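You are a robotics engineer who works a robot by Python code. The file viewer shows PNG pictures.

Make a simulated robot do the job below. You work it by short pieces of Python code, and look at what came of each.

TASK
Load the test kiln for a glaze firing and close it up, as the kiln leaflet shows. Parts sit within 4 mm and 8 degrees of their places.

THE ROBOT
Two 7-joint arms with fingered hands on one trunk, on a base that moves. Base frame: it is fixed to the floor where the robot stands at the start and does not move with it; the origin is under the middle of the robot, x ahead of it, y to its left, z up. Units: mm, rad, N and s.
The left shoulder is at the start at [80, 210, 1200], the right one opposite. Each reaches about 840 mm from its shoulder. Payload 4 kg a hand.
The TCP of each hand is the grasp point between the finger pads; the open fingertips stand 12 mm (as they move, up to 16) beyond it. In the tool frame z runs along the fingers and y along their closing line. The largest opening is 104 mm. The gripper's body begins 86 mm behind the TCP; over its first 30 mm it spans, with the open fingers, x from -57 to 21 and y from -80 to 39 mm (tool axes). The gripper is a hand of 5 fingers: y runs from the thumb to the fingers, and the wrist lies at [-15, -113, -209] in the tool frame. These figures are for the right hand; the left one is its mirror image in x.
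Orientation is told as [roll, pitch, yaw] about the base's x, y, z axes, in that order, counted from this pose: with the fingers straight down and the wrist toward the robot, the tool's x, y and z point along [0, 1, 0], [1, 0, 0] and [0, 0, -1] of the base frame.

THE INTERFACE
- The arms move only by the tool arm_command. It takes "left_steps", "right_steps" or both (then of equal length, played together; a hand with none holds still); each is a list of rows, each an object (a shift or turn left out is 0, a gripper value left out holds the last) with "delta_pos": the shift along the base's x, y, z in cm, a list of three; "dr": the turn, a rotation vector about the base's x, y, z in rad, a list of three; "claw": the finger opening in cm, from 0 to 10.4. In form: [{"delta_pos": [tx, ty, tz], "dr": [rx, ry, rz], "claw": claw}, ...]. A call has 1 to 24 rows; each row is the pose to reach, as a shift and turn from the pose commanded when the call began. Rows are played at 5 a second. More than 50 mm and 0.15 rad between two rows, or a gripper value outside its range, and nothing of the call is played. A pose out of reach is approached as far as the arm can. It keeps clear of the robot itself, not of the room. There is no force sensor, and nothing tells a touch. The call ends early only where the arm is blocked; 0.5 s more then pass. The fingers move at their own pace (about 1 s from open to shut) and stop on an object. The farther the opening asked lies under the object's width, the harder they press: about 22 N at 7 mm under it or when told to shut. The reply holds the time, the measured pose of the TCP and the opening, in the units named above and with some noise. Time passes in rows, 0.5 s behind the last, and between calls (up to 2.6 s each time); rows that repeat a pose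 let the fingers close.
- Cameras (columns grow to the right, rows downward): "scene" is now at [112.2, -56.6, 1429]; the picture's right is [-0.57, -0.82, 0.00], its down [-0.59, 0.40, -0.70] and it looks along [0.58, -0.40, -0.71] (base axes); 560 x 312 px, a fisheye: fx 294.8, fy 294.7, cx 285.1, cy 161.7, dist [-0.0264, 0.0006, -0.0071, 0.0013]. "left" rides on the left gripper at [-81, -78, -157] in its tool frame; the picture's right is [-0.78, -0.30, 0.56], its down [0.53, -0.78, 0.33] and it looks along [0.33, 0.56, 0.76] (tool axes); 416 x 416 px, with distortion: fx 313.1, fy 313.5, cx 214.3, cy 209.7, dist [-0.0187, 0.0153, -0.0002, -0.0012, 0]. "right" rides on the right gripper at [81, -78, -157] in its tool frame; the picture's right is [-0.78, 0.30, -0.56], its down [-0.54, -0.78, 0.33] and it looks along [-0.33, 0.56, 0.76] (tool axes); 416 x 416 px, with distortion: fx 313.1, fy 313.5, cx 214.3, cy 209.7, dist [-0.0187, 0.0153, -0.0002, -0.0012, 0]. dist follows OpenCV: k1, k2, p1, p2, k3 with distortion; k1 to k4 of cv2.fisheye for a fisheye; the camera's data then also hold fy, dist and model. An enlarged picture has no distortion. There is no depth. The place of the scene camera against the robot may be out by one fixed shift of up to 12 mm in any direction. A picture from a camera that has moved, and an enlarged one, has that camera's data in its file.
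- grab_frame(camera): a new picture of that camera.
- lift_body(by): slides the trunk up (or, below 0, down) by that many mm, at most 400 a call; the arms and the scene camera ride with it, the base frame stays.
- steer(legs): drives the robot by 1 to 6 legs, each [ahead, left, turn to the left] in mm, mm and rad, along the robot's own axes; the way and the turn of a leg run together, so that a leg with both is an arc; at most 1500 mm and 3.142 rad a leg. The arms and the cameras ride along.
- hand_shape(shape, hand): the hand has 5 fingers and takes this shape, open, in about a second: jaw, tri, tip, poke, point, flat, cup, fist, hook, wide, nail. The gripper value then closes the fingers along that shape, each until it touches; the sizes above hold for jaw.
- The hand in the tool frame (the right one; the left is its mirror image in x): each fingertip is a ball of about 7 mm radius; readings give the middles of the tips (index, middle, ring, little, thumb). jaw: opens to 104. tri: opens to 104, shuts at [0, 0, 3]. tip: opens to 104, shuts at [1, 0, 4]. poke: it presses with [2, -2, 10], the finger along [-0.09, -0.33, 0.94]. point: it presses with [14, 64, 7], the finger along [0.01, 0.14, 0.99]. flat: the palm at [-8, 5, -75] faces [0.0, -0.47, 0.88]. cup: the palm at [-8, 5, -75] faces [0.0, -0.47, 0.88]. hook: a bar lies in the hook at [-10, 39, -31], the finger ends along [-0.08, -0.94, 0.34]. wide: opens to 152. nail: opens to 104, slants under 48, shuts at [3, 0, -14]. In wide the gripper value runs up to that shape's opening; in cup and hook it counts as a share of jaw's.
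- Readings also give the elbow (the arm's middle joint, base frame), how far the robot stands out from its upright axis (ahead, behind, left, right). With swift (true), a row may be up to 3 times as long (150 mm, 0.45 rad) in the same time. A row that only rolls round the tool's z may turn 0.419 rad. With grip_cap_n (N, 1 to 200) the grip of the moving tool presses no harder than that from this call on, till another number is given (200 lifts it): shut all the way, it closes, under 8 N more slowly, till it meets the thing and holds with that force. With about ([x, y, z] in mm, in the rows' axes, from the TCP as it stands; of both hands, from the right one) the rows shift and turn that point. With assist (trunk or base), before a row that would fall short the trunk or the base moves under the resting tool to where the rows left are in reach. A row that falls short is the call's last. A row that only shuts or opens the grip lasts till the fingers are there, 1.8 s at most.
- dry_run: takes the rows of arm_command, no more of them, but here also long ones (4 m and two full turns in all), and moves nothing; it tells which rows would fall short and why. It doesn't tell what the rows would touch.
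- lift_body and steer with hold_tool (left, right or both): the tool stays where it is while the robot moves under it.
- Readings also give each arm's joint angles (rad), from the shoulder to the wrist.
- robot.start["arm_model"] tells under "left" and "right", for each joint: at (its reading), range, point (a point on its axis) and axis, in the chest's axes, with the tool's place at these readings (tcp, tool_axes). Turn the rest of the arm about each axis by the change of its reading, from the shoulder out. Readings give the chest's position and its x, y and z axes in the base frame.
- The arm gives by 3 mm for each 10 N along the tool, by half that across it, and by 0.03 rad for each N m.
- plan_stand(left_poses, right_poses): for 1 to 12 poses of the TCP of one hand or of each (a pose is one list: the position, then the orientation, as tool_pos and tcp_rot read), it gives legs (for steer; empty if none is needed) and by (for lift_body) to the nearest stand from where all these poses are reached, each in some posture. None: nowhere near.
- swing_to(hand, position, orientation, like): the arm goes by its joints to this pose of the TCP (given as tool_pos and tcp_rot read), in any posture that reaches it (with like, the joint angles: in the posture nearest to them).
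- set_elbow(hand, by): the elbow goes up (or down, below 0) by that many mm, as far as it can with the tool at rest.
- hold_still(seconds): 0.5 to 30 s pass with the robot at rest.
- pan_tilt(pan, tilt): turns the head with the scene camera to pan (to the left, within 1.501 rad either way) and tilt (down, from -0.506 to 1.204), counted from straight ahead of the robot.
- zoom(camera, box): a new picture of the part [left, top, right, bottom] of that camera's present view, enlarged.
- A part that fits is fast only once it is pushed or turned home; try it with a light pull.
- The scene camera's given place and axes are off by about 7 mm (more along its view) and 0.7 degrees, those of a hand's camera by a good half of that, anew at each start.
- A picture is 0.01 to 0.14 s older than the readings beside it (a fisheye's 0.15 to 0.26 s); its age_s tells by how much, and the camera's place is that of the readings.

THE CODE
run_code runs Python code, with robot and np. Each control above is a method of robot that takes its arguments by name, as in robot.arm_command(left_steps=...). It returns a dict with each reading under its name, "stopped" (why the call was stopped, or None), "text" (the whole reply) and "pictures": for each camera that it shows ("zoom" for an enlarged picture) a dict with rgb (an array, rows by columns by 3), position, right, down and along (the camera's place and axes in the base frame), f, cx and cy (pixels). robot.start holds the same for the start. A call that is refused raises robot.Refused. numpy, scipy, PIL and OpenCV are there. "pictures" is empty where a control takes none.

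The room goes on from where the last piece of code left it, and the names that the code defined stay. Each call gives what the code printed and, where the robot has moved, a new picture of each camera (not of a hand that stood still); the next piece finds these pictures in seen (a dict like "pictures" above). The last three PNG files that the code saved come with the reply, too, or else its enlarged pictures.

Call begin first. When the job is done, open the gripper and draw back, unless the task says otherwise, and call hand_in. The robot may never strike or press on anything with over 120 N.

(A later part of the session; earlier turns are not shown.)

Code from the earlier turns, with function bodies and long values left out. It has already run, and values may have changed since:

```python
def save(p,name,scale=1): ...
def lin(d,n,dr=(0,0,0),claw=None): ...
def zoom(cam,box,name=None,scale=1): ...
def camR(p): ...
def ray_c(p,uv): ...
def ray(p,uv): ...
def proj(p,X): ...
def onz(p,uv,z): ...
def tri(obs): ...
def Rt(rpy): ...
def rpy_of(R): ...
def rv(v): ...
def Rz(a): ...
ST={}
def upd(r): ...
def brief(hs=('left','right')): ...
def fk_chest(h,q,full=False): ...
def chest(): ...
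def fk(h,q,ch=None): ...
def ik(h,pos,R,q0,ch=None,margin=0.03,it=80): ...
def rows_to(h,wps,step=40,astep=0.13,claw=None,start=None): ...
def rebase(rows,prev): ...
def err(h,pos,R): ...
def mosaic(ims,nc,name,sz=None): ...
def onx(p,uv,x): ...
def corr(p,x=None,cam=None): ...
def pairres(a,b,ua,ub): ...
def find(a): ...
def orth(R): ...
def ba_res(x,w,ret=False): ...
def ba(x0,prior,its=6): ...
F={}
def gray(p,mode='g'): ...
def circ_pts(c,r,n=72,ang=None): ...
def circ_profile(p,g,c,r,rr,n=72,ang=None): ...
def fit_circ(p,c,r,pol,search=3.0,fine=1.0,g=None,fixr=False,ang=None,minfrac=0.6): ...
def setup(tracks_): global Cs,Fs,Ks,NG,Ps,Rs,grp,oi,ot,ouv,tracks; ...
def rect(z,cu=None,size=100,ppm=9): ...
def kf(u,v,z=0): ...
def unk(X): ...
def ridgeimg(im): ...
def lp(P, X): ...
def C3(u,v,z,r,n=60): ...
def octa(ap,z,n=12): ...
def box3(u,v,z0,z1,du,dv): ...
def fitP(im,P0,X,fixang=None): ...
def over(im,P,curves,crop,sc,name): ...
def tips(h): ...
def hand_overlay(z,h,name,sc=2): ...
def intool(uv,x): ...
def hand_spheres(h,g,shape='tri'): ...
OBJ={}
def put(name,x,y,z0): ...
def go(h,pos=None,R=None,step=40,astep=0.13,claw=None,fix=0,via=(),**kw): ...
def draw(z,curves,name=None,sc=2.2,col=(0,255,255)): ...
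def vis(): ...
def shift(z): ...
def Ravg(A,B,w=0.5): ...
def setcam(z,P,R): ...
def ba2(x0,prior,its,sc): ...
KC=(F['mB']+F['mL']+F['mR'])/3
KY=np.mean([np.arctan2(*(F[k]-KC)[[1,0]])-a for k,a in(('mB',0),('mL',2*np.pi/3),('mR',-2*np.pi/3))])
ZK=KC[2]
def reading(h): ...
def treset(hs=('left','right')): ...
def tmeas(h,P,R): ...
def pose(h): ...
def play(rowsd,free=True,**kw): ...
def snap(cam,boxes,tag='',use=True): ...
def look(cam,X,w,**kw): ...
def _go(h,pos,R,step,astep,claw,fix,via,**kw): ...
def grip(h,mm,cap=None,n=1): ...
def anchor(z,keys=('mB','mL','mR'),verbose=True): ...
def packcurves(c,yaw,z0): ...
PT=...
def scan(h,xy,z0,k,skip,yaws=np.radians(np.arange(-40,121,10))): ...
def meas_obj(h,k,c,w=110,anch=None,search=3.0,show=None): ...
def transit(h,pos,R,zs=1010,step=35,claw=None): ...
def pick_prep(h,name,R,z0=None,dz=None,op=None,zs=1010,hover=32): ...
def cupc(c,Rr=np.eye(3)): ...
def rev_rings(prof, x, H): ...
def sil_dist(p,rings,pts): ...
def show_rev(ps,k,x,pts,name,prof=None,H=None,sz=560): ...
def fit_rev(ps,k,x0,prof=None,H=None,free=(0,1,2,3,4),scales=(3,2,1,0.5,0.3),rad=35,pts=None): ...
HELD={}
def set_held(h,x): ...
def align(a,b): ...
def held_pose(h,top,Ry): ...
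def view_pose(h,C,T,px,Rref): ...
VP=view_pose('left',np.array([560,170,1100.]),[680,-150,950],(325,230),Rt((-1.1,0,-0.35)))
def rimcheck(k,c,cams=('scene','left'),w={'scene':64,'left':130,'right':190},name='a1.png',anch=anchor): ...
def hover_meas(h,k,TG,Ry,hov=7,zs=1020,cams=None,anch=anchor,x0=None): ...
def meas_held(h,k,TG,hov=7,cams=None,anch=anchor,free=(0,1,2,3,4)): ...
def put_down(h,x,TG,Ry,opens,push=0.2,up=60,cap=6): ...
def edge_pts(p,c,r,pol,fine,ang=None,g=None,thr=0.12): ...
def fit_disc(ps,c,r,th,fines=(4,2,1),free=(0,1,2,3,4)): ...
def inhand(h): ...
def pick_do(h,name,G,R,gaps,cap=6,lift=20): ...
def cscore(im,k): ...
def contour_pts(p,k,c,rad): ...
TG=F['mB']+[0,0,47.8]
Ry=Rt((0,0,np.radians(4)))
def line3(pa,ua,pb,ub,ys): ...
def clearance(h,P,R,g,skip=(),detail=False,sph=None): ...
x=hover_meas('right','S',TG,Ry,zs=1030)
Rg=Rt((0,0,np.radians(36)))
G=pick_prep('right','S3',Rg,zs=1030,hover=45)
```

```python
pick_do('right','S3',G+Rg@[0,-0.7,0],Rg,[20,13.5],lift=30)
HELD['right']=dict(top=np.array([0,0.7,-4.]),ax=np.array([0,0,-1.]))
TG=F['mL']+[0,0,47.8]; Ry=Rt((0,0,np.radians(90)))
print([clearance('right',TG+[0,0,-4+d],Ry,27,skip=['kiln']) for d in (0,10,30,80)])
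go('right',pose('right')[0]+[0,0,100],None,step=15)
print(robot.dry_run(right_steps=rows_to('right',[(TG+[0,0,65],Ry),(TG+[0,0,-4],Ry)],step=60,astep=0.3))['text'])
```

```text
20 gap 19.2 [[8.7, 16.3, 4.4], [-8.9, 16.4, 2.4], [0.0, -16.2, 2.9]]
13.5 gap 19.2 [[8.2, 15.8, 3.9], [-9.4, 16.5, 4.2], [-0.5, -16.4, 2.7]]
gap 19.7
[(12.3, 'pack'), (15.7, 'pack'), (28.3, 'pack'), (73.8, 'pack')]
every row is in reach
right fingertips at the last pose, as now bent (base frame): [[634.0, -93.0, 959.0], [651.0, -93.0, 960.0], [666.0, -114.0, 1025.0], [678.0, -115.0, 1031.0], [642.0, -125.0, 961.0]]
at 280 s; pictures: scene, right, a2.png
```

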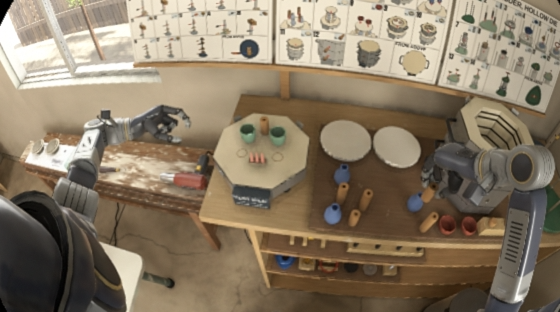

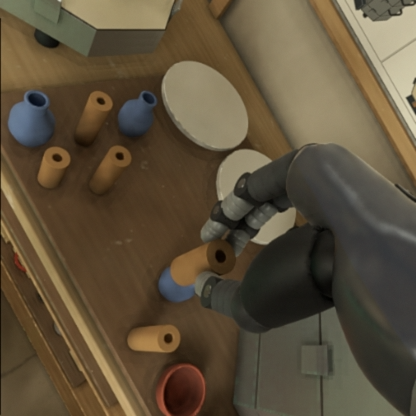

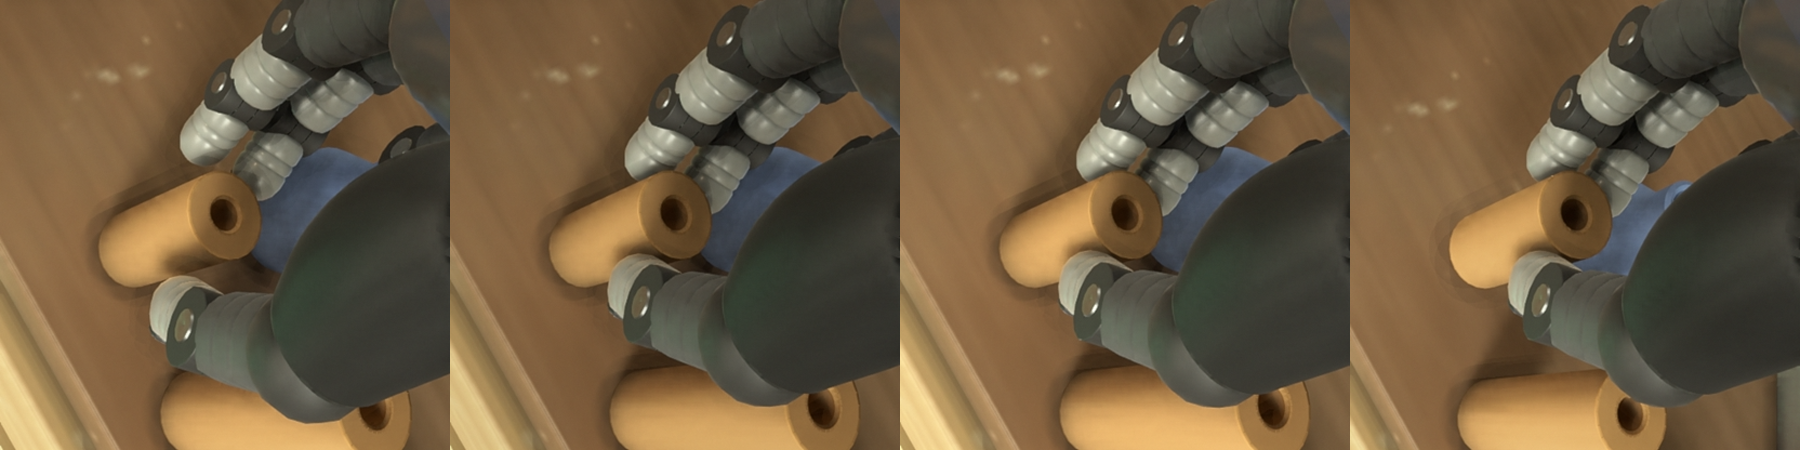

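```python
x=hover_meas('right','S',TG,Ry,zs=1035)
```

```text
gap 16.5
left anchor [[0.54, 1.51], [0.69, 1.19]]
scene anchor [[0.65, 0.29], [0.68, 0.41], [0.64, 0.33]]
right anchor [[0.3, 1.01]]
top off [-0.53  1.62  6.67] bottom off [2.98 1.26 6.8 ] tilt [-0.42 -4.19] inl 0.46
at 286 s; pictures: scene, right, a1.png
```

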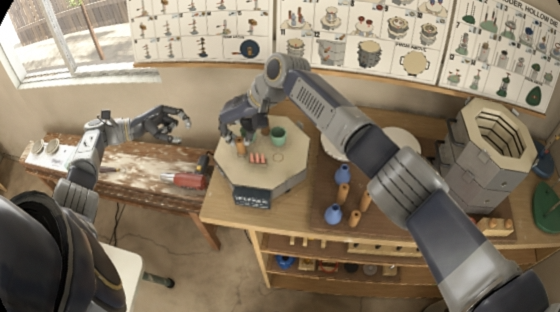

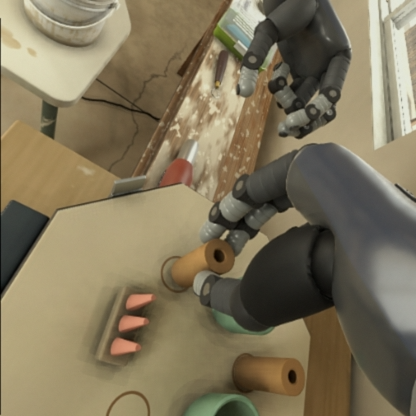

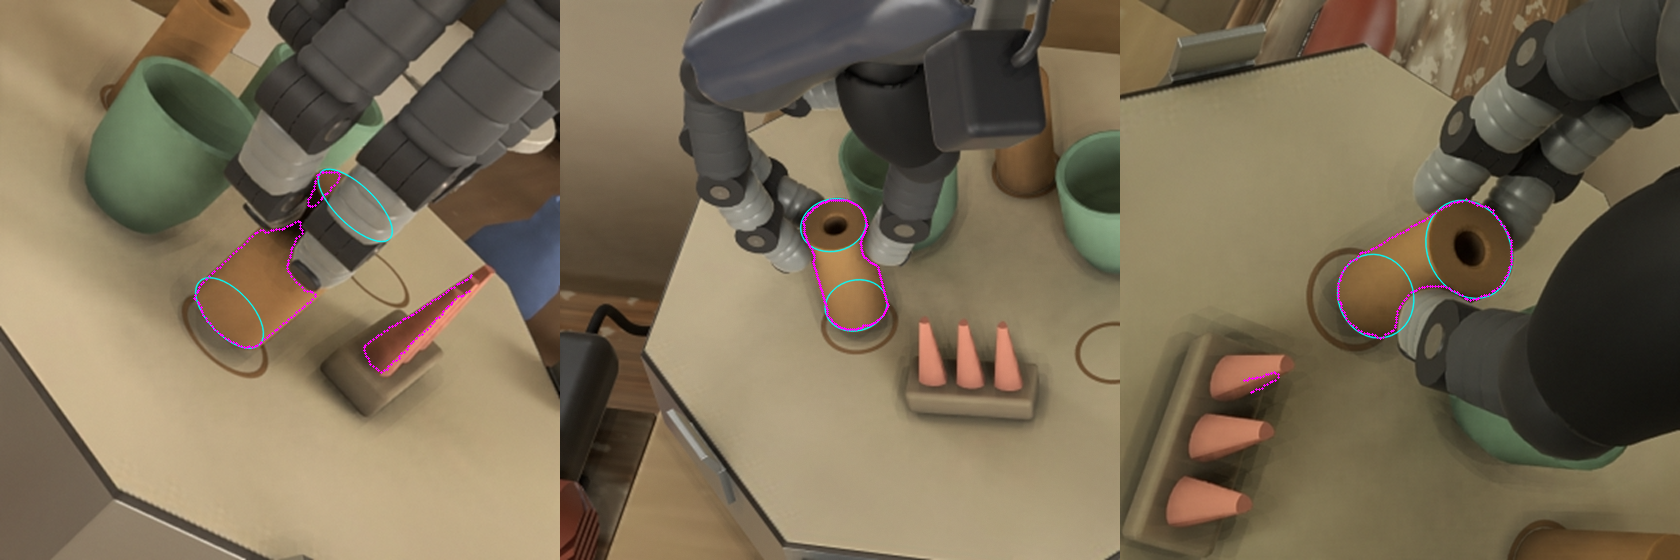

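```python
set_held('right',x); Pp,Rpp=held_pose('right',TG,Ry); print(clearance('right',Pp,Rpp,28,skip=['kiln']))
go('right',Pp+[0,0,5],Rpp,step=3,astep=0.03,free=False)
x=meas_held('right','S',TG)
put_down('right',x,TG,Ry,[22,28])
res=rimcheck('S',TG,cams=('scene','left','right'),name='a2.png'); put('SL',*TG[:2],ZK)
```

```text
held top [ 0.41  2.6  -3.32] axis [  4.18   0.59 -57.14]
(11.7, 'pack')
left anchor [[0.55, 1.53], [0.66, 1.17]]
scene anchor [[0.65, 0.4], [0.66, 0.51], [0.61, 0.41]]
right anchor [[0.76, 1.17]]
top off [ 0.57 -0.04  6.21] bottom off [-1.27 -0.11  6.24] tilt [-0.09  2.2 ] inl 0.4
held top [ 0.29  2.52 -4.25] axis [  2.03   0.64 -57.26]
open 28.1
scene anchor [[0.65, 0.43], [0.56, 0.47]]
scene offset [ 0.42 -1.24] r 3.82 frac 1.00
left anchor [[0.57, 1.41], [0.7, 1.04]]
left offset [0.43 0.06] r 3.56 frac 1.00
right anchor [[1.32, 0.25]]
right offset [ 0.57 -1.4 ] r 3.83 frac 1.00
at 294 s; pictures: scene, right, a1.png, a2.png
```

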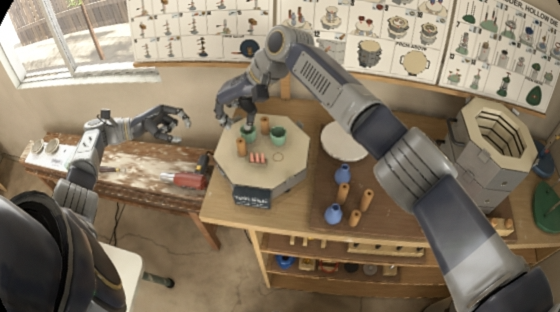

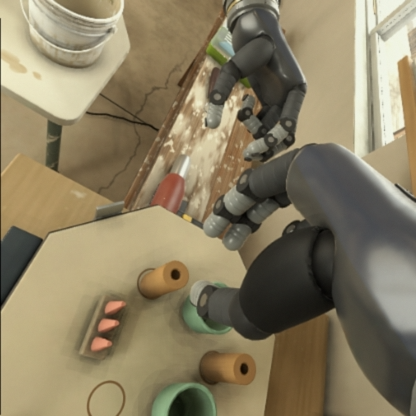

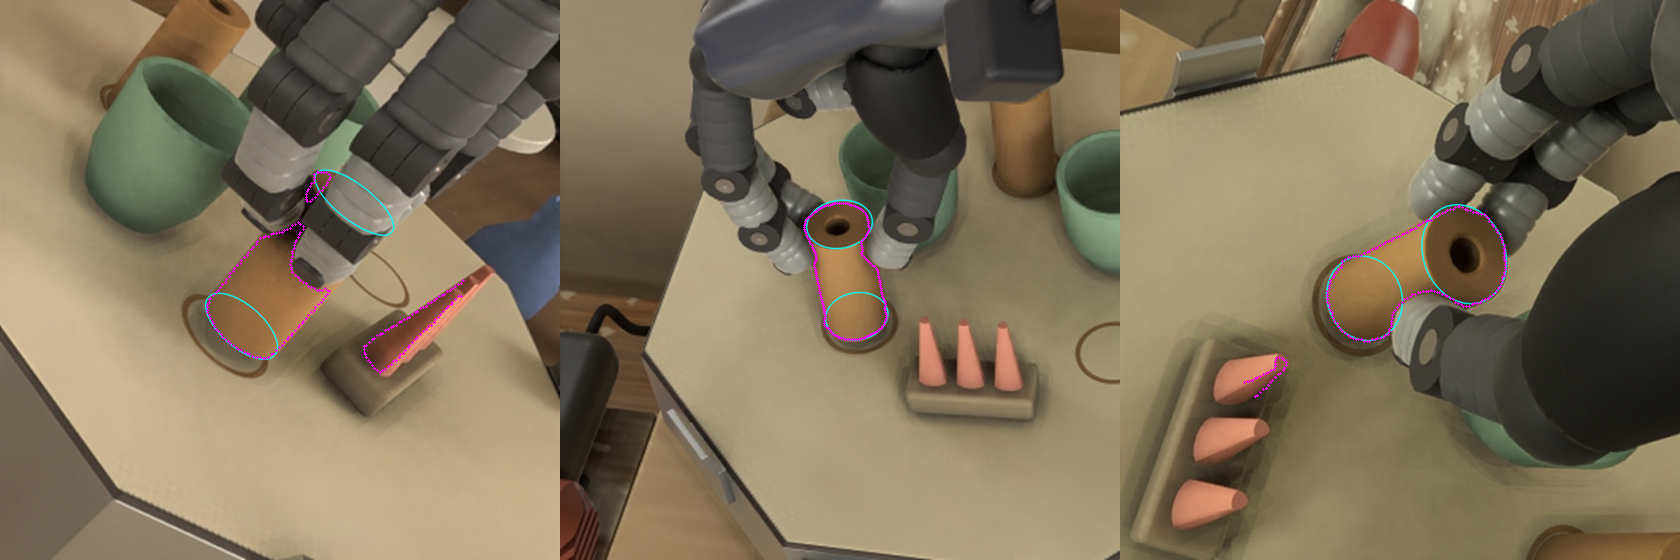

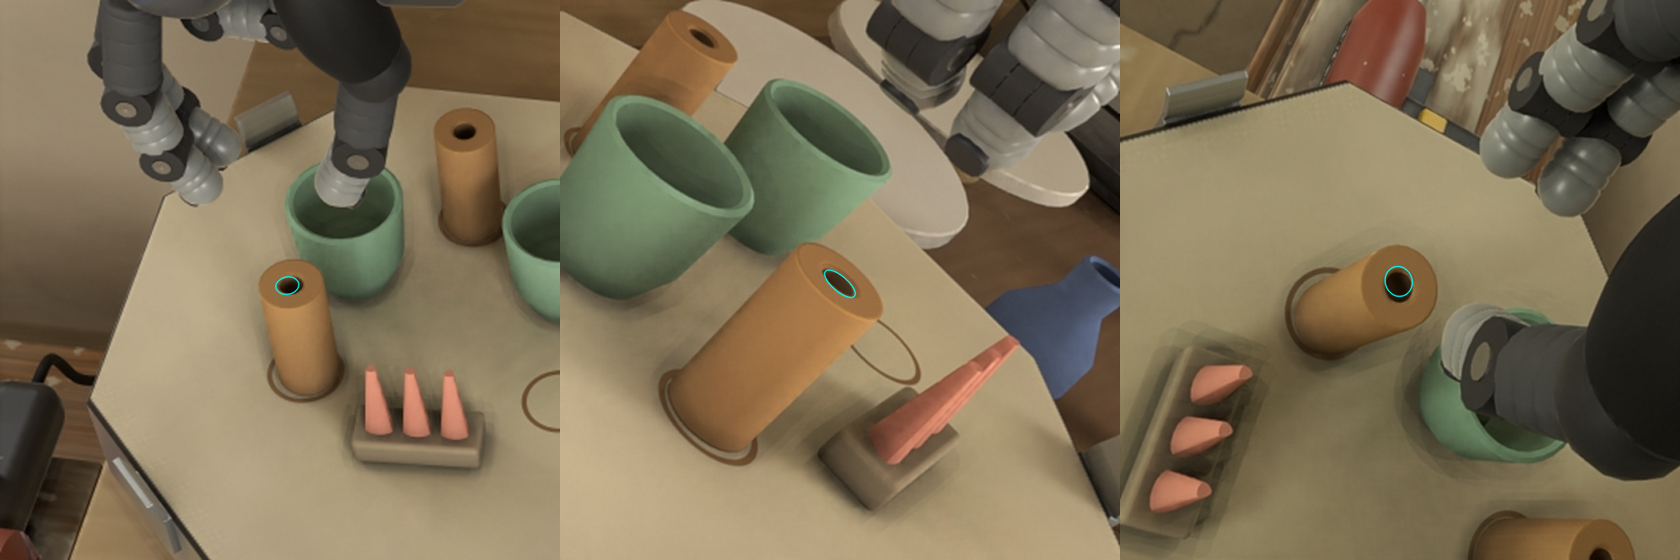

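```python
go('right',(470,-720,1120),Rt((0,0,0.3)),via=[((600,-250,1080),Rt((0,0,1.2))),((520,-500,1110),Rt((0,0,0.6)))],step=35,astep=0.1)
go('left',(560,-30,1080),Rt((0,0,-0.6)),via=[((600,40,1040),Rt((-0.8,-0.1,-0.2)))],step=30,astep=0.1)
go('left',(560,-250,1060),Rt((0,0,-1.4)),step=30,astep=0.1)
for y in range(-165,-115,5): print(y,sorted([(round(v,1),k) for k,v in clearance('left',[F['S1'][0],F['S1'][1],904.5],Rt((0,0,np.radians(y))),28,skip=['S1'],detail=True).items()])[:3])
```

```text
-165 [(9.9, 'L2'), (11.1, 'L1'), (21.2, 'v1')]
-160 [(9.3, 'L1'), (13.0, 'L2'), (19.4, 'v1')]
-155 [(7.8, 'L1'), (14.4, 'L2'), (17.6, 'v1')]
-150 [(7.0, 'L1'), (12.6, 'L2'), (15.8, 'v1')]
-145 [(6.6, 'L1'), (11.0, 'L2'), (14.0, 'v1')]
-140 [(6.9, 'L1'), (9.6, 'L2'), (12.3, 'v1')]
-135 [(7.7, 'L1'), (8.5, 'L2'), (10.6, 'v1')]
-130 [(7.6, 'L2'), (9.0, 'v1'), (9.1, 'L1')]
-125 [(7.1, 'L2'), (7.5, 'v1'), (10.9, 'L1')]
-120 [(6.1, 'v1'), (6.9, 'L2'), (13.1, 'L1')]
at 304 s; pictures: scene, right, left
```

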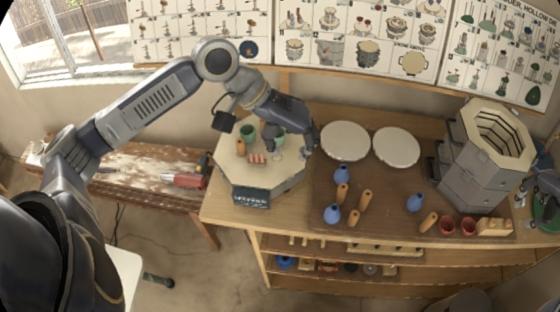

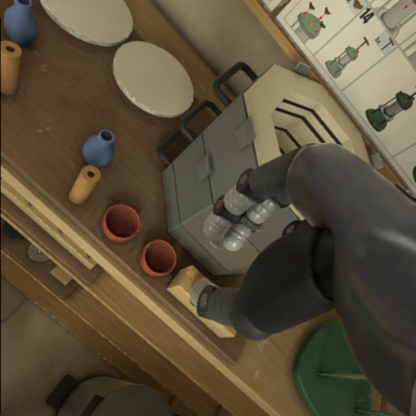

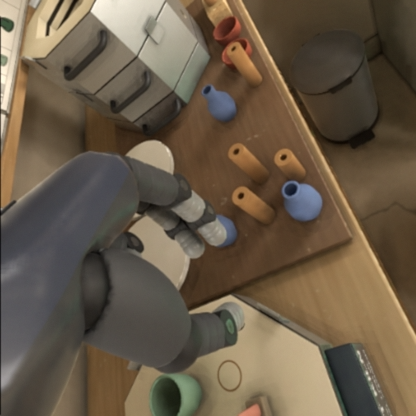

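```python
Rg=Rt((0,0,np.radians(-132)))
G=pick_prep('left','S1',Rg,zs=1040,hover=45,op=28); brief(['left'])
```

```text
note left reading off by [3.68 1.52 2.5 ] [-7.43  6.69  0.83]
seen (array([ 532.9 , -411.16,  908.5 ]), np.float64(3.9577628126504356), 0.03856221279468052, 1.0, 0.4102336644706406) delta [-0.62 -1.05  0.  ]
clear (8.2, 'L2')
left [532.7, -409.3, 952.3] [-0.002, 0.003, -2.303] gap 27.9 q [0.093, 1.152, -1.4, 1.075, 1.761, -1.388, -1.421] elb [462.5, -76.6, 1175.4]
t 309.0 base [109.2, -332.3, -0.002] chest [113.9, -334.0, 1297.8] stopped None
at 309 s; pictures: scene, left, a1.png
```

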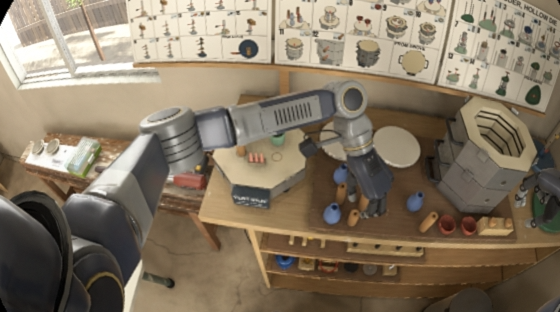

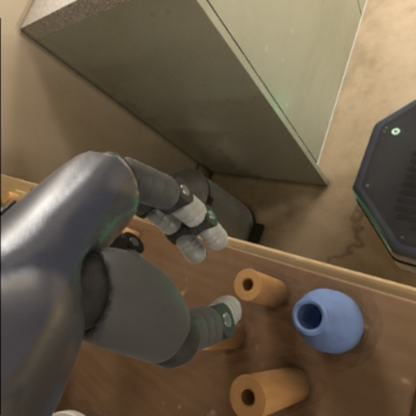

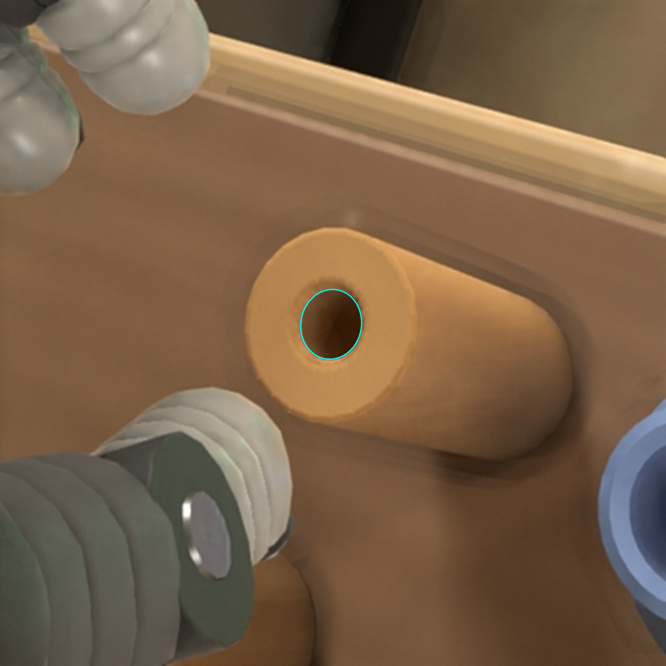

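```python
pick_do('left','S1',G+Rg@[0,-0.7,0],Rg,[20,13.5],lift=30)
```

```text
20 gap 20.2 [[-9.6, 15.6, 2.9], [9.7, 17.4, 3.0], [0.6, -13.9, 2.4]]
13.5 gap 20.4 [[-8.0, 16.6, 2.8], [8.2, 16.4, 2.5], [0.6, -13.9, 2.4]]
gap 20.3
at 316 s; pictures: scene, left, a2.png
```

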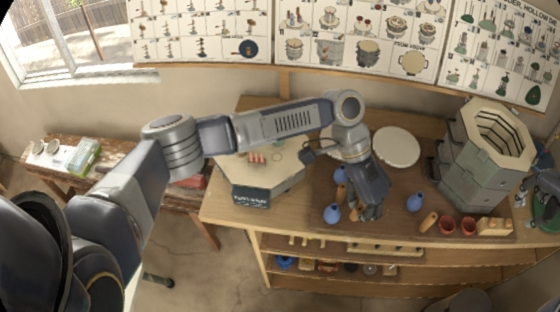

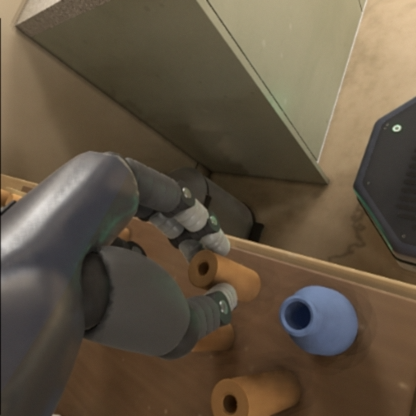

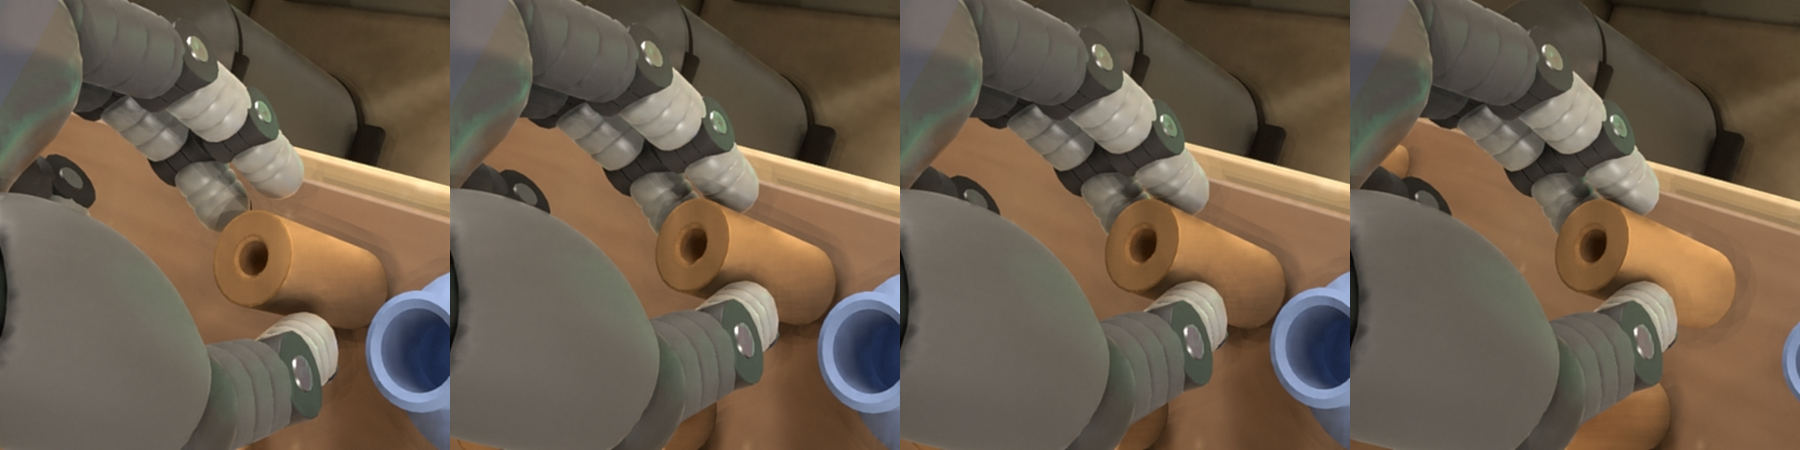

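```python
HELD['left']=dict(top=np.array([0,3,-4.]),ax=np.array([0,0.07,-1.]))
TG=F['mR']+[0,0,47.8]; Ry=Rt((0,0,np.radians(-98)))
go('left',pose('left')[0]+[0,0,105],None,step=15)
go('left',(TG[0],TG[1],1040),Ry,step=30,astep=0.1,fix=1)
VR=view_pose('right',np.array([530,-540,1130.]),[660,-180,950],(100,230),Rt((1.0,0,0.35))); print(VR[0],rpy_of(VR[1]),ik('right',*VR,ST['right_joint angles']),clearance('right',*VR,30))
go('right',*VR,via=[((500,-560,1100),Rt((0.5,0,0.3)))],step=30,astep=0.1,fix=1)
x=hover_meas('left','S',TG,Ry,zs=1035)
```

```text
[ 611.16 -421.98 1001.02] [ 1.1  -0.16  0.17] (array([ 1.03,  0.36, -1.  ,  1.48,  1.51, -1.08, -0.16]), np.float64(0.016855311957891486)) (55.3, 'L2')
gap 18.3
right anchor [[1.2, 0.56]]
scene anchor [[0.67, 0.54]]
left anchor [[0.55, 0.87]]
top off [2.41 0.02 9.45] bottom off [ 2.64 -0.45  9.45] tilt [-0.56 -0.27] inl 0.43
at 328 s; pictures: scene, right, left, a1.png
```

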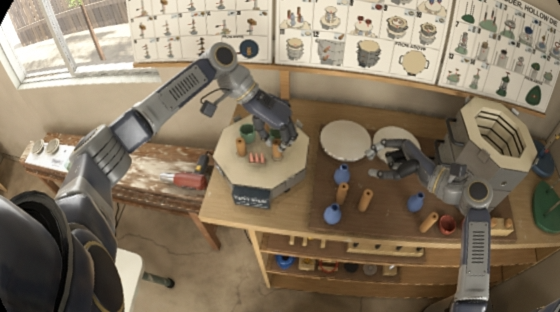

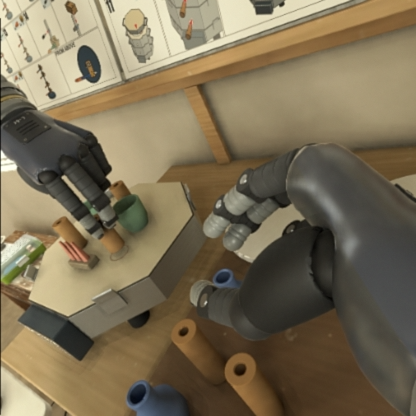

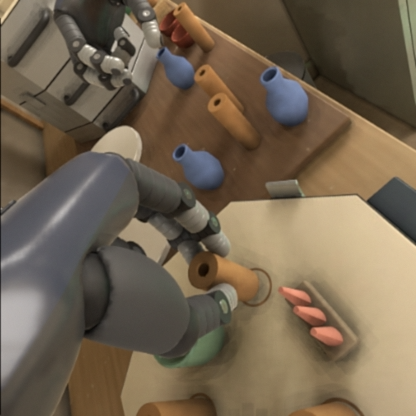

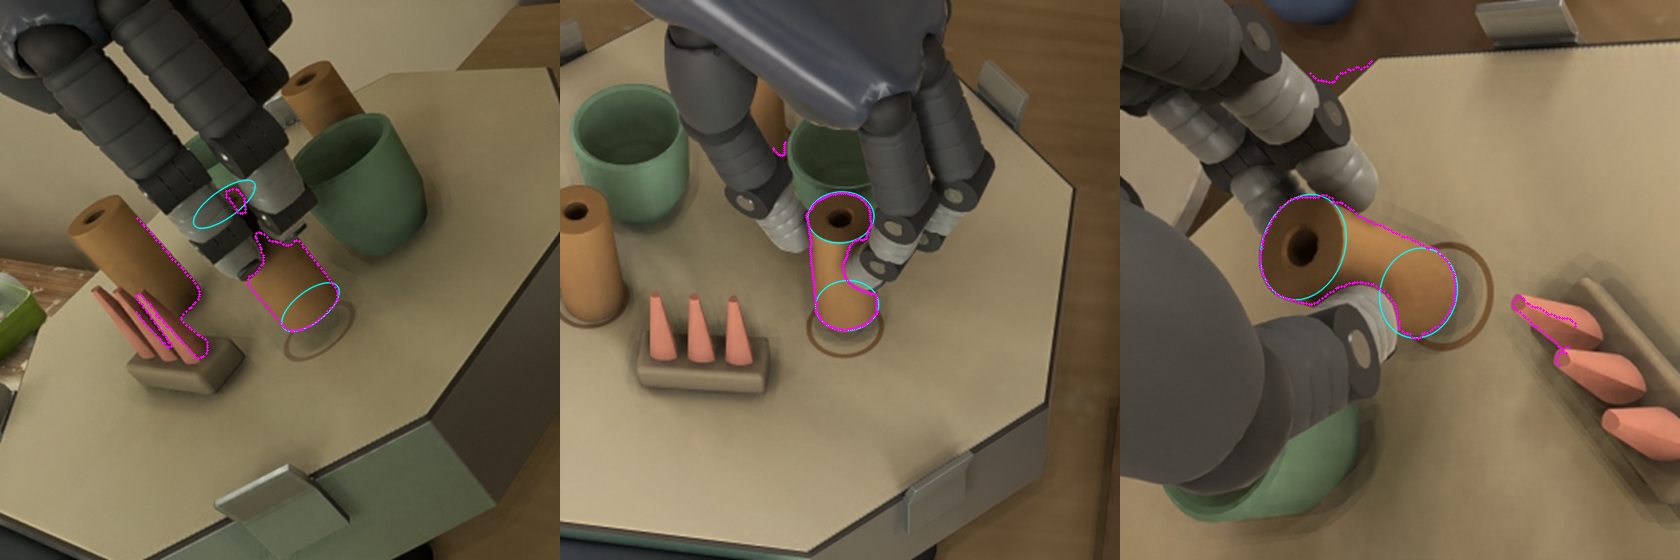

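```python
def put_down2(h,k,x,TG,Ry,opens,push=0.2,up=60,cap=6,cams=None,anch=anchor):
    set_held(h,x); Pp,Rpp=held_pose(h,TG,Ry)
    go(h,Pp+[0,0,3.5],Rpp,step=3,astep=0.03,free=False); upd(robot.hold_still(seconds=0.5))
    x=meas_held(h,k,TG,cams=cams,anch=anch); bot=x[:3]-rv([x[3],x[4],0])@[0,0,PT[k]['H']]
    d=(TG-[0,0,PT[k]['H']])-bot; assert np.linalg.norm(d[:2])<4 and -6.5<d[2]<-1 and np.hypot(x[3],x[4])<0.08,d
    P,R=pose(h); go(h,P+[d[0],d[1],d[2]+2],R,step=2,free=False); go(h,P+d-[0,0,push],R,step=1.2,free=False)
    for g in opens: r=grip(h,g,cap,n=2)
    print('open',r[h+'_finger_gap'])
    go(h,pose(h)[0]+[0,0,20],None,step=5); go(h,pose(h)[0]+[0,0,up-20],None,step=12)
put_down2('left','S',x,TG,Ry,[22,28])
res=rimcheck('S',TG,cams=('scene','left'),name='a2.png'); put('SR',*TG[:2],ZK)
go('left',(560,-20,1090),Rt((0,0,-0.6)),via=[((620,-190,1080),None)],step=30,astep=0.1)
b=anchor(look('scene',KC+[0,0,15],70))
cur=packcurves(kf(0,-51.7),KY+np.pi/2,ZK)+[C3(*kf(u,22.5,38.3),21) for u in(-39,39)]+[C3(*(F[k]+[0,0,47.8]),11) for k in('mB','mL','mR')]
draw(b,cur,'a3.png',sc=1.8)
```

```text
held top [ 2.24  2.62 -6.58] axis [ -0.21   3.53 -57.19]
right anchor [[1.21, 0.61]]
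scene anchor [[0.59, 0.5]]
left anchor [[-0.08, 1.6]]
top off [-0.79  1.26  3.88] bottom off [-0.67  0.55  3.89] tilt [-0.85 -0.14] inl 0.4
open 29.1
scene anchor [[0.8, 0.35], [0.66, 0.37]]
scene offset [-1.02 -1.29] r 3.83 frac 1.00
left anchor [[0.46, 1.28]]
left offset [-0.84 -1.08] r 3.94 frac 1.00
scene anchor [[0.6, 0.58], [0.45, 0.67], [0.53, 0.66]]
at 339 s; pictures: scene, left, a1.png, a2.png, a3.png
```

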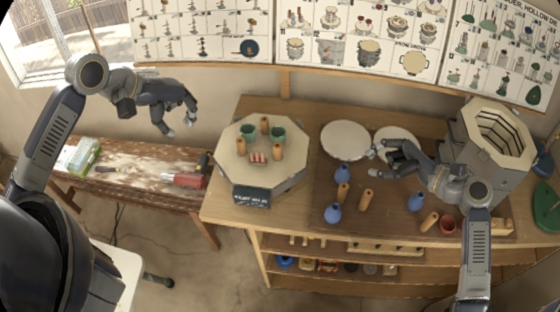

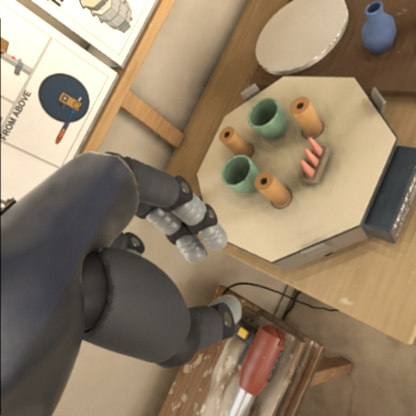

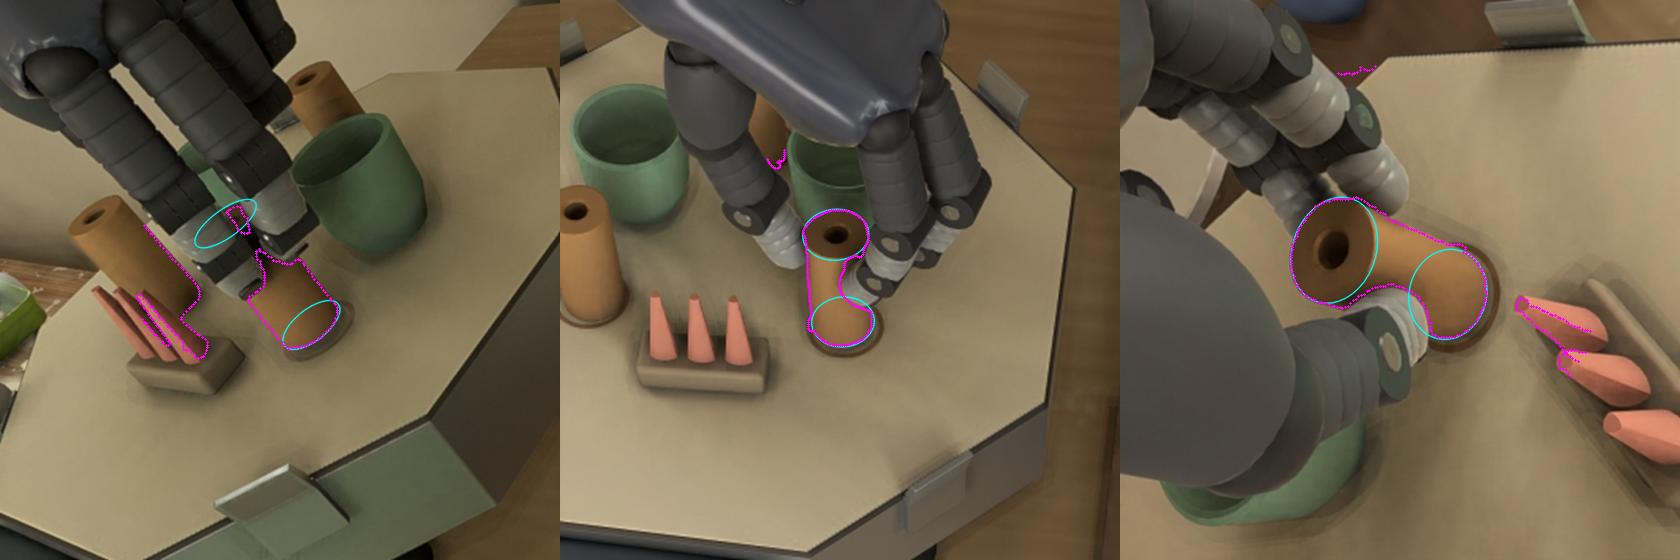

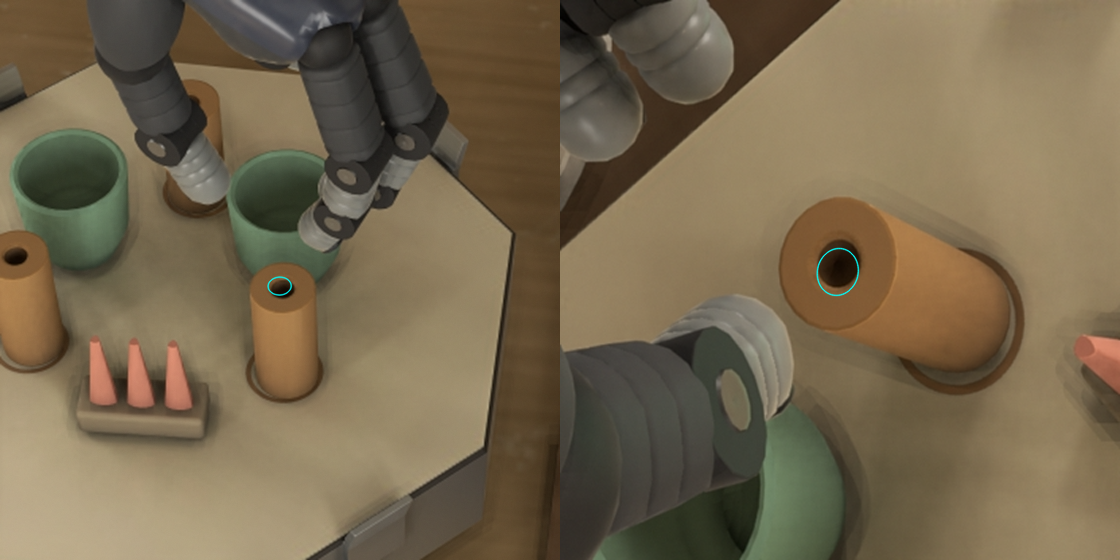

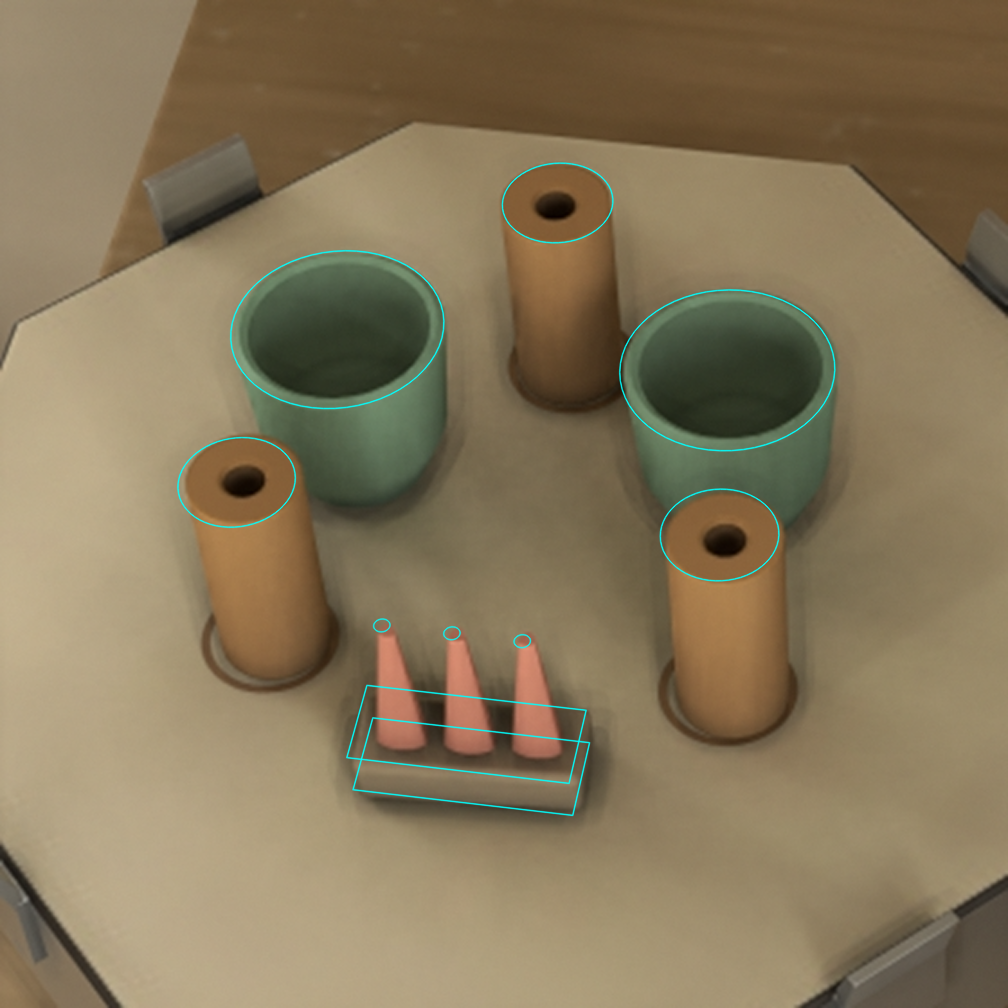

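```python
go('right',(560,-480,1080),Rt((0,0,0)),via=[((580,-450,1070),Rt((0.6,0,0.1)))],step=30,astep=0.1)
r=upd(robot.hand_shape(shape='wide',hand='right')); print(r['right_finger_gap'],r['right_fingertips'])
for g in (152,146,140,132,152):
    r=grip('right',g,12,n=2); print(g,r['right_finger_gap'],r['right_fingertips'])
go('left',(540,-150,1090),Rt((-1.25,0,-0.3)),via=[((540,-80,1100),Rt((-0.6,0,-0.4)))],step=30,astep=0.1)
P,R=pose('right'); hz=look('left',P+[0,0,40],260); hand_overlay(hz,'right','a1.png',2.4)
```

```text
150.5 [[5.9, 81.1, -13.3], [-10.6, 81.2, -12.1], [-27.6, 80.0, -13.5], [-45.5, 70.3, -29.4], [-1.1, -81.9, -12.9]]
152 151.2 [[6.5, 82.4, -13.5], [-9.8, 82.8, -13.2], [-27.6, 83.1, -18.2], [-46.1, 77.3, -37.6], [0.1, -83.8, -15.0]]
146 147.0 [[6.5, 80.4, -11.9], [-11.2, 79.9, -11.0], [-27.1, 81.1, -14.1], [-44.5, 75.8, -35.5], [-0.3, -79.3, -12.4]]
140 141.4 [[5.6, 75.3, -8.4], [-10.9, 75.6, -7.7], [-27.1, 77.0, -12.3], [-43.8, 72.8, -32.5], [0.1, -73.9, -6.9]]
132 133.7 [[5.8, 72.1, -6.2], [-11.4, 73.1, -5.4], [-26.5, 73.8, -9.3], [-42.6, 69.0, -28.1], [0.2, -73.4, -6.7]]
152 151.3 [[6.6, 82.2, -14.1], [-11.5, 82.4, -12.7], [-27.1, 84.0, -17.0], [-46.1, 78.3, -38.4], [-0.4, -83.1, -15.5]]
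at 352 s; pictures: scene, right, left, a1.png
```

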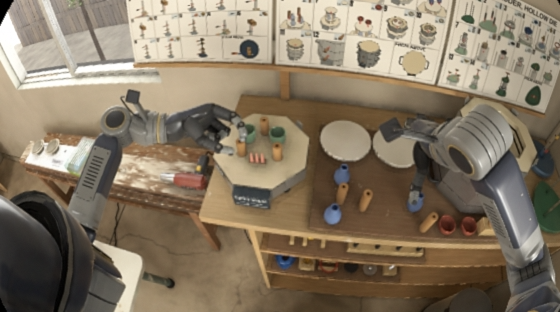

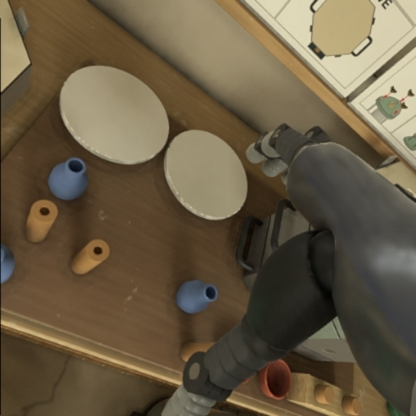

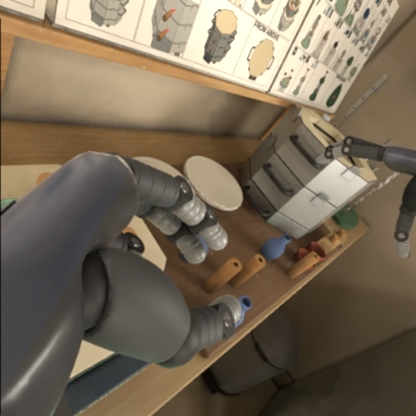

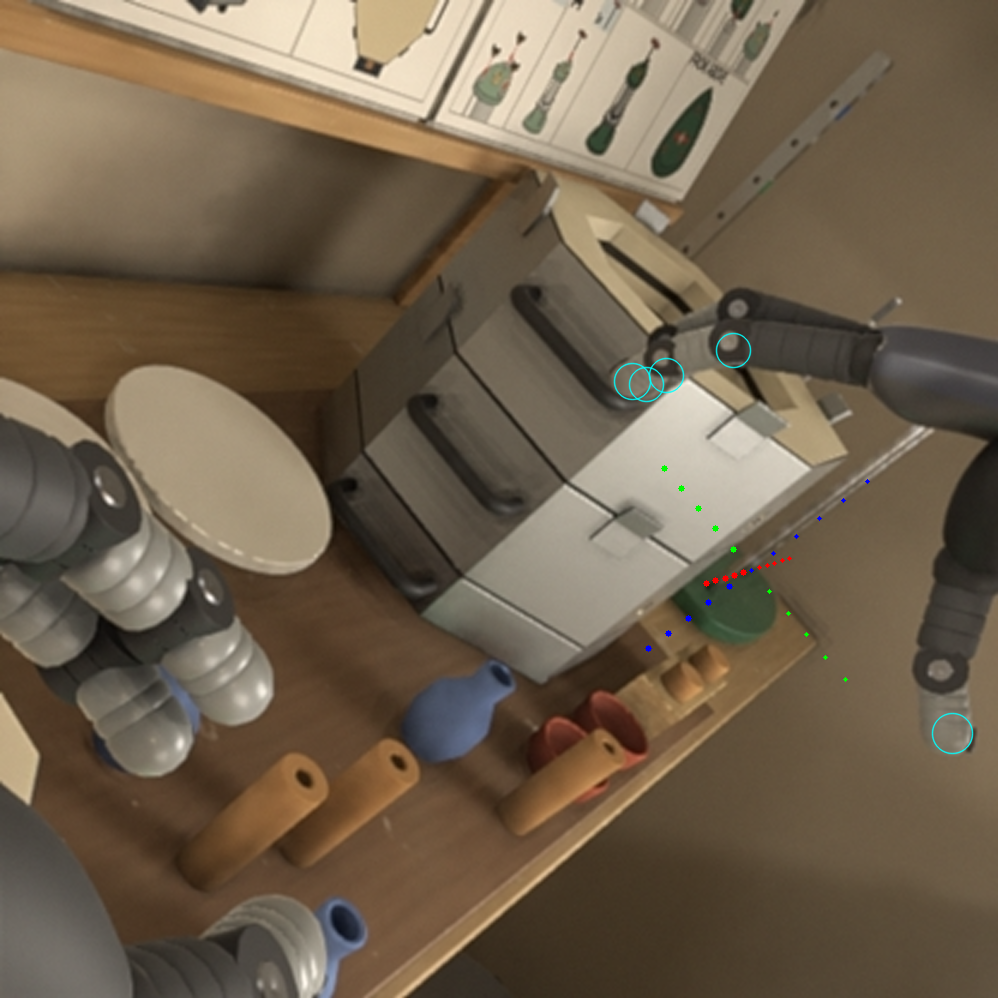

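```python
go('right',(560,-450,1050),Rt((0,0,0)))
outs=[]
for g in (152,142,134):
    r=grip('right',g,12,n=3); P,R=pose('right'); print(g,r['right_finger_gap'],r['right_fingertips'])
    hz=look('left',P+R@[0,-70,-25],90); p=corr(hz); p['corrd']=1
    cur=[np.array([P+R@[0,y,z] for y in(-100,-40)]) for z in(-40,-30,-20,-10,0)]+[np.array([P+R@[0,y,z] for z in(-40,0)]) for y in range(-100,-39,10)]
    outs.append(draw(p,cur,sc=1.4))
mosaic(outs,3,'a1.png')
```

```text
152 151.3 [[6.6, 82.2, -14.1], [-11.5, 82.4, -12.7], [-27.1, 84.0, -17.0], [-46.1, 78.3, -38.4], [-0.4, -83.1, -15.5]]
142 140.4 [[6.1, 78.3, -9.5], [-11.0, 77.9, -8.5], [-27.2, 77.6, -11.5], [-44.5, 74.2, -34.4], [0.2, -78.1, -9.1]]
134 134.1 [[6.2, 73.3, -6.7], [-11.5, 74.0, -6.3], [-27.4, 74.1, -10.0], [-44.2, 70.4, -31.1], [-0.1, -74.0, -6.7]]
at 357 s; pictures: scene, right, a1.png
```

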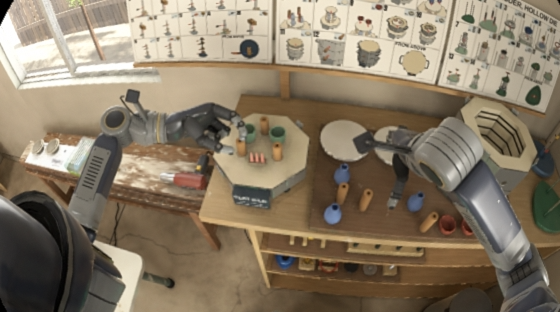

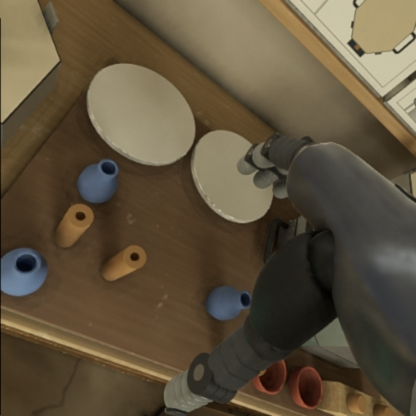

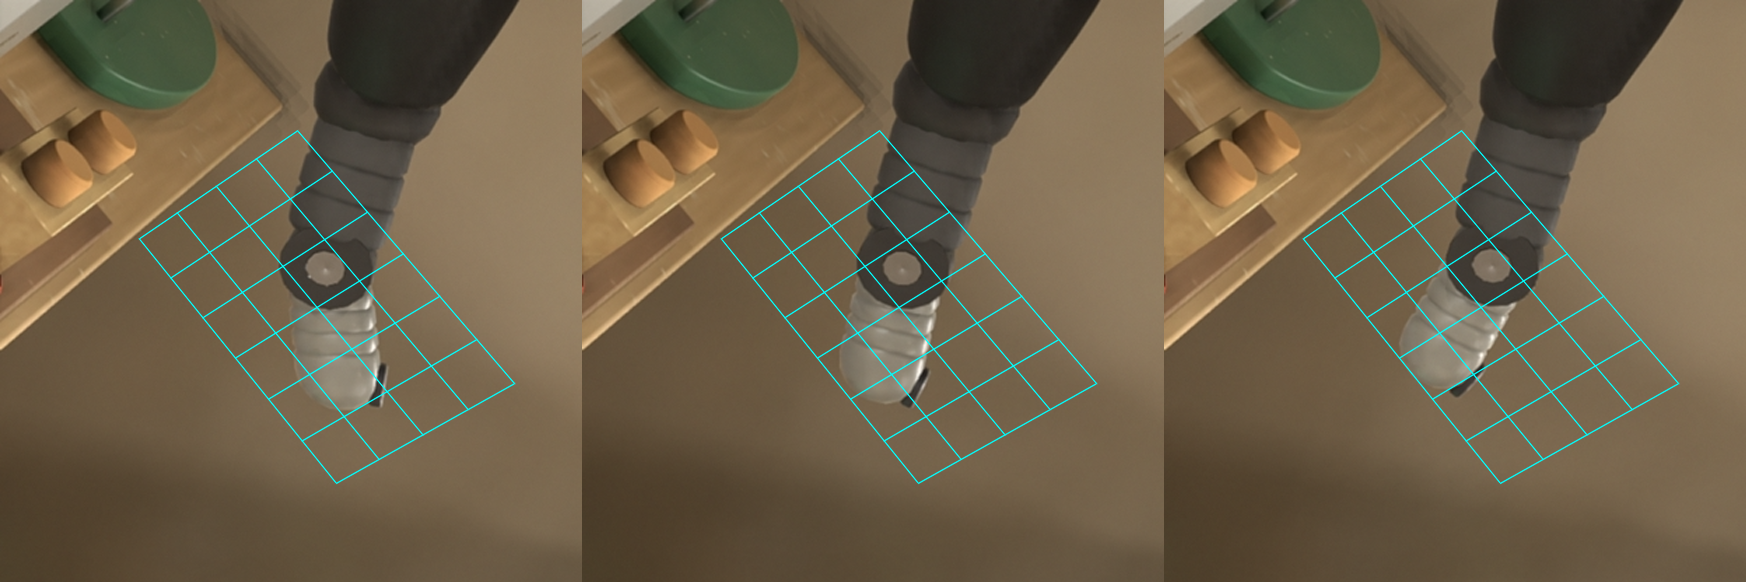

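```python
def chain_spheres(h,ch):
    out=[]
    for c in ch:
        c=np.array(c,float)
        for a,b in zip(c[:-1],c[1:]):
            n=max(2,int(np.linalg.norm((b-a)[:3])/5)); out+= [a+(b-a)*s for s in np.linspace(0,1,n)]
    out=np.array(out)
    if h=='left': out[:,0]*=-1
    return out
BODY=[[(0,5,-92,22),(-35,0,-95,22)],[(-15,-20,-115,38),(-15,-70,-155,42),(-15,-113,-209,62)],[(81,-78,-157,28),(30,-85,-175,16)]]
def wide_spheres(h): return chain_spheres(h,[[(x,82.5,z,8),(x,84,z-16,9.5),(x,70,-54,11),(x,24,-80,13)] for x,z in((6,-13),(-11,-12),(-27,-16))]+[[(-46,78,-37,8),(-46,65,-60,10),(-45,18,-84,12)],[(0,-83,-14,8.5),(0,-67,-27.5,10),(0,-42,-55,14),(0,-32,-89,22)]]+BODY)
def pathclear(h,wps,sph=None,g=60,skip=()):
    p0,Ra=pose(h); out=[clearance(h,p0+10*np.array(r['delta_pos']),rv(r['dr'])@Ra,g,skip=skip,sph=sph) for r in rows_to(h,wps,10,0.05)]
    return min(out)
go('left',*VP,via=[((540,-60,1110),Rt((-1.1,0,-0.3))),((600,48,1060),VP[1])],step=30,astep=0.1,fix=1)
grip('right',152,18,n=2)
def shelf_pose(c,yaw,tilt=np.radians(2)):
    R=Rt((0,0,yaw))@rv([tilt,0,0]); return np.array(c)-R@np.array([-1.5,0.,-11.]),R
Gs,Rs_=shelf_pose(F['H1'],np.radians(25)); print(Gs,rpy_of(Rs_),(Rs_@[0,78,-9])[2],(Rs_@[0,-78,-9])[2])
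wps=[((680,-400,990),Rs_),(Gs+[-15,-7,50],Rs_),(Gs+[0,0,25],Rs_)]
print(pathclear('right',wps+[(Gs,Rs_)],wide_spheres('right'),skip=['H1']))
go('right',*wps[-1],via=wps[:-1],step=25,fix=2); brief(['right'])
hz=[corr(z) for z in snap('right',[[40,90,330,380]])]+[corr(look('scene',F['H1'],90))]
for p in hz: p['corrd']=1
mosaic([draw(p,[C3(*F['H1'],72),C3(*(F['H1']-[0,0,7.4]),72)],sc=800/p['rgb'].shape[0]) for p in hz],2,'a1.png')
```

```text
[ 767.5  -366.79  881.25] [-0.    0.03  0.44] 6.272356700376786 11.716678185966938
(26.5, 'v2')
right [767.5, -367.1, 905.8] [0.0, 0.034, 0.441] gap 151.3 q [0.183, 1.021, -1.175, 0.855, 0.798, -0.871, 0.194] elb [434.2, -605.7, 1136.7]
t 365.7 base [109.2, -332.3, -0.002] chest [113.8, -330.9, 1299.9] stopped None
at 366 s; pictures: scene, right, left, a1.png
```

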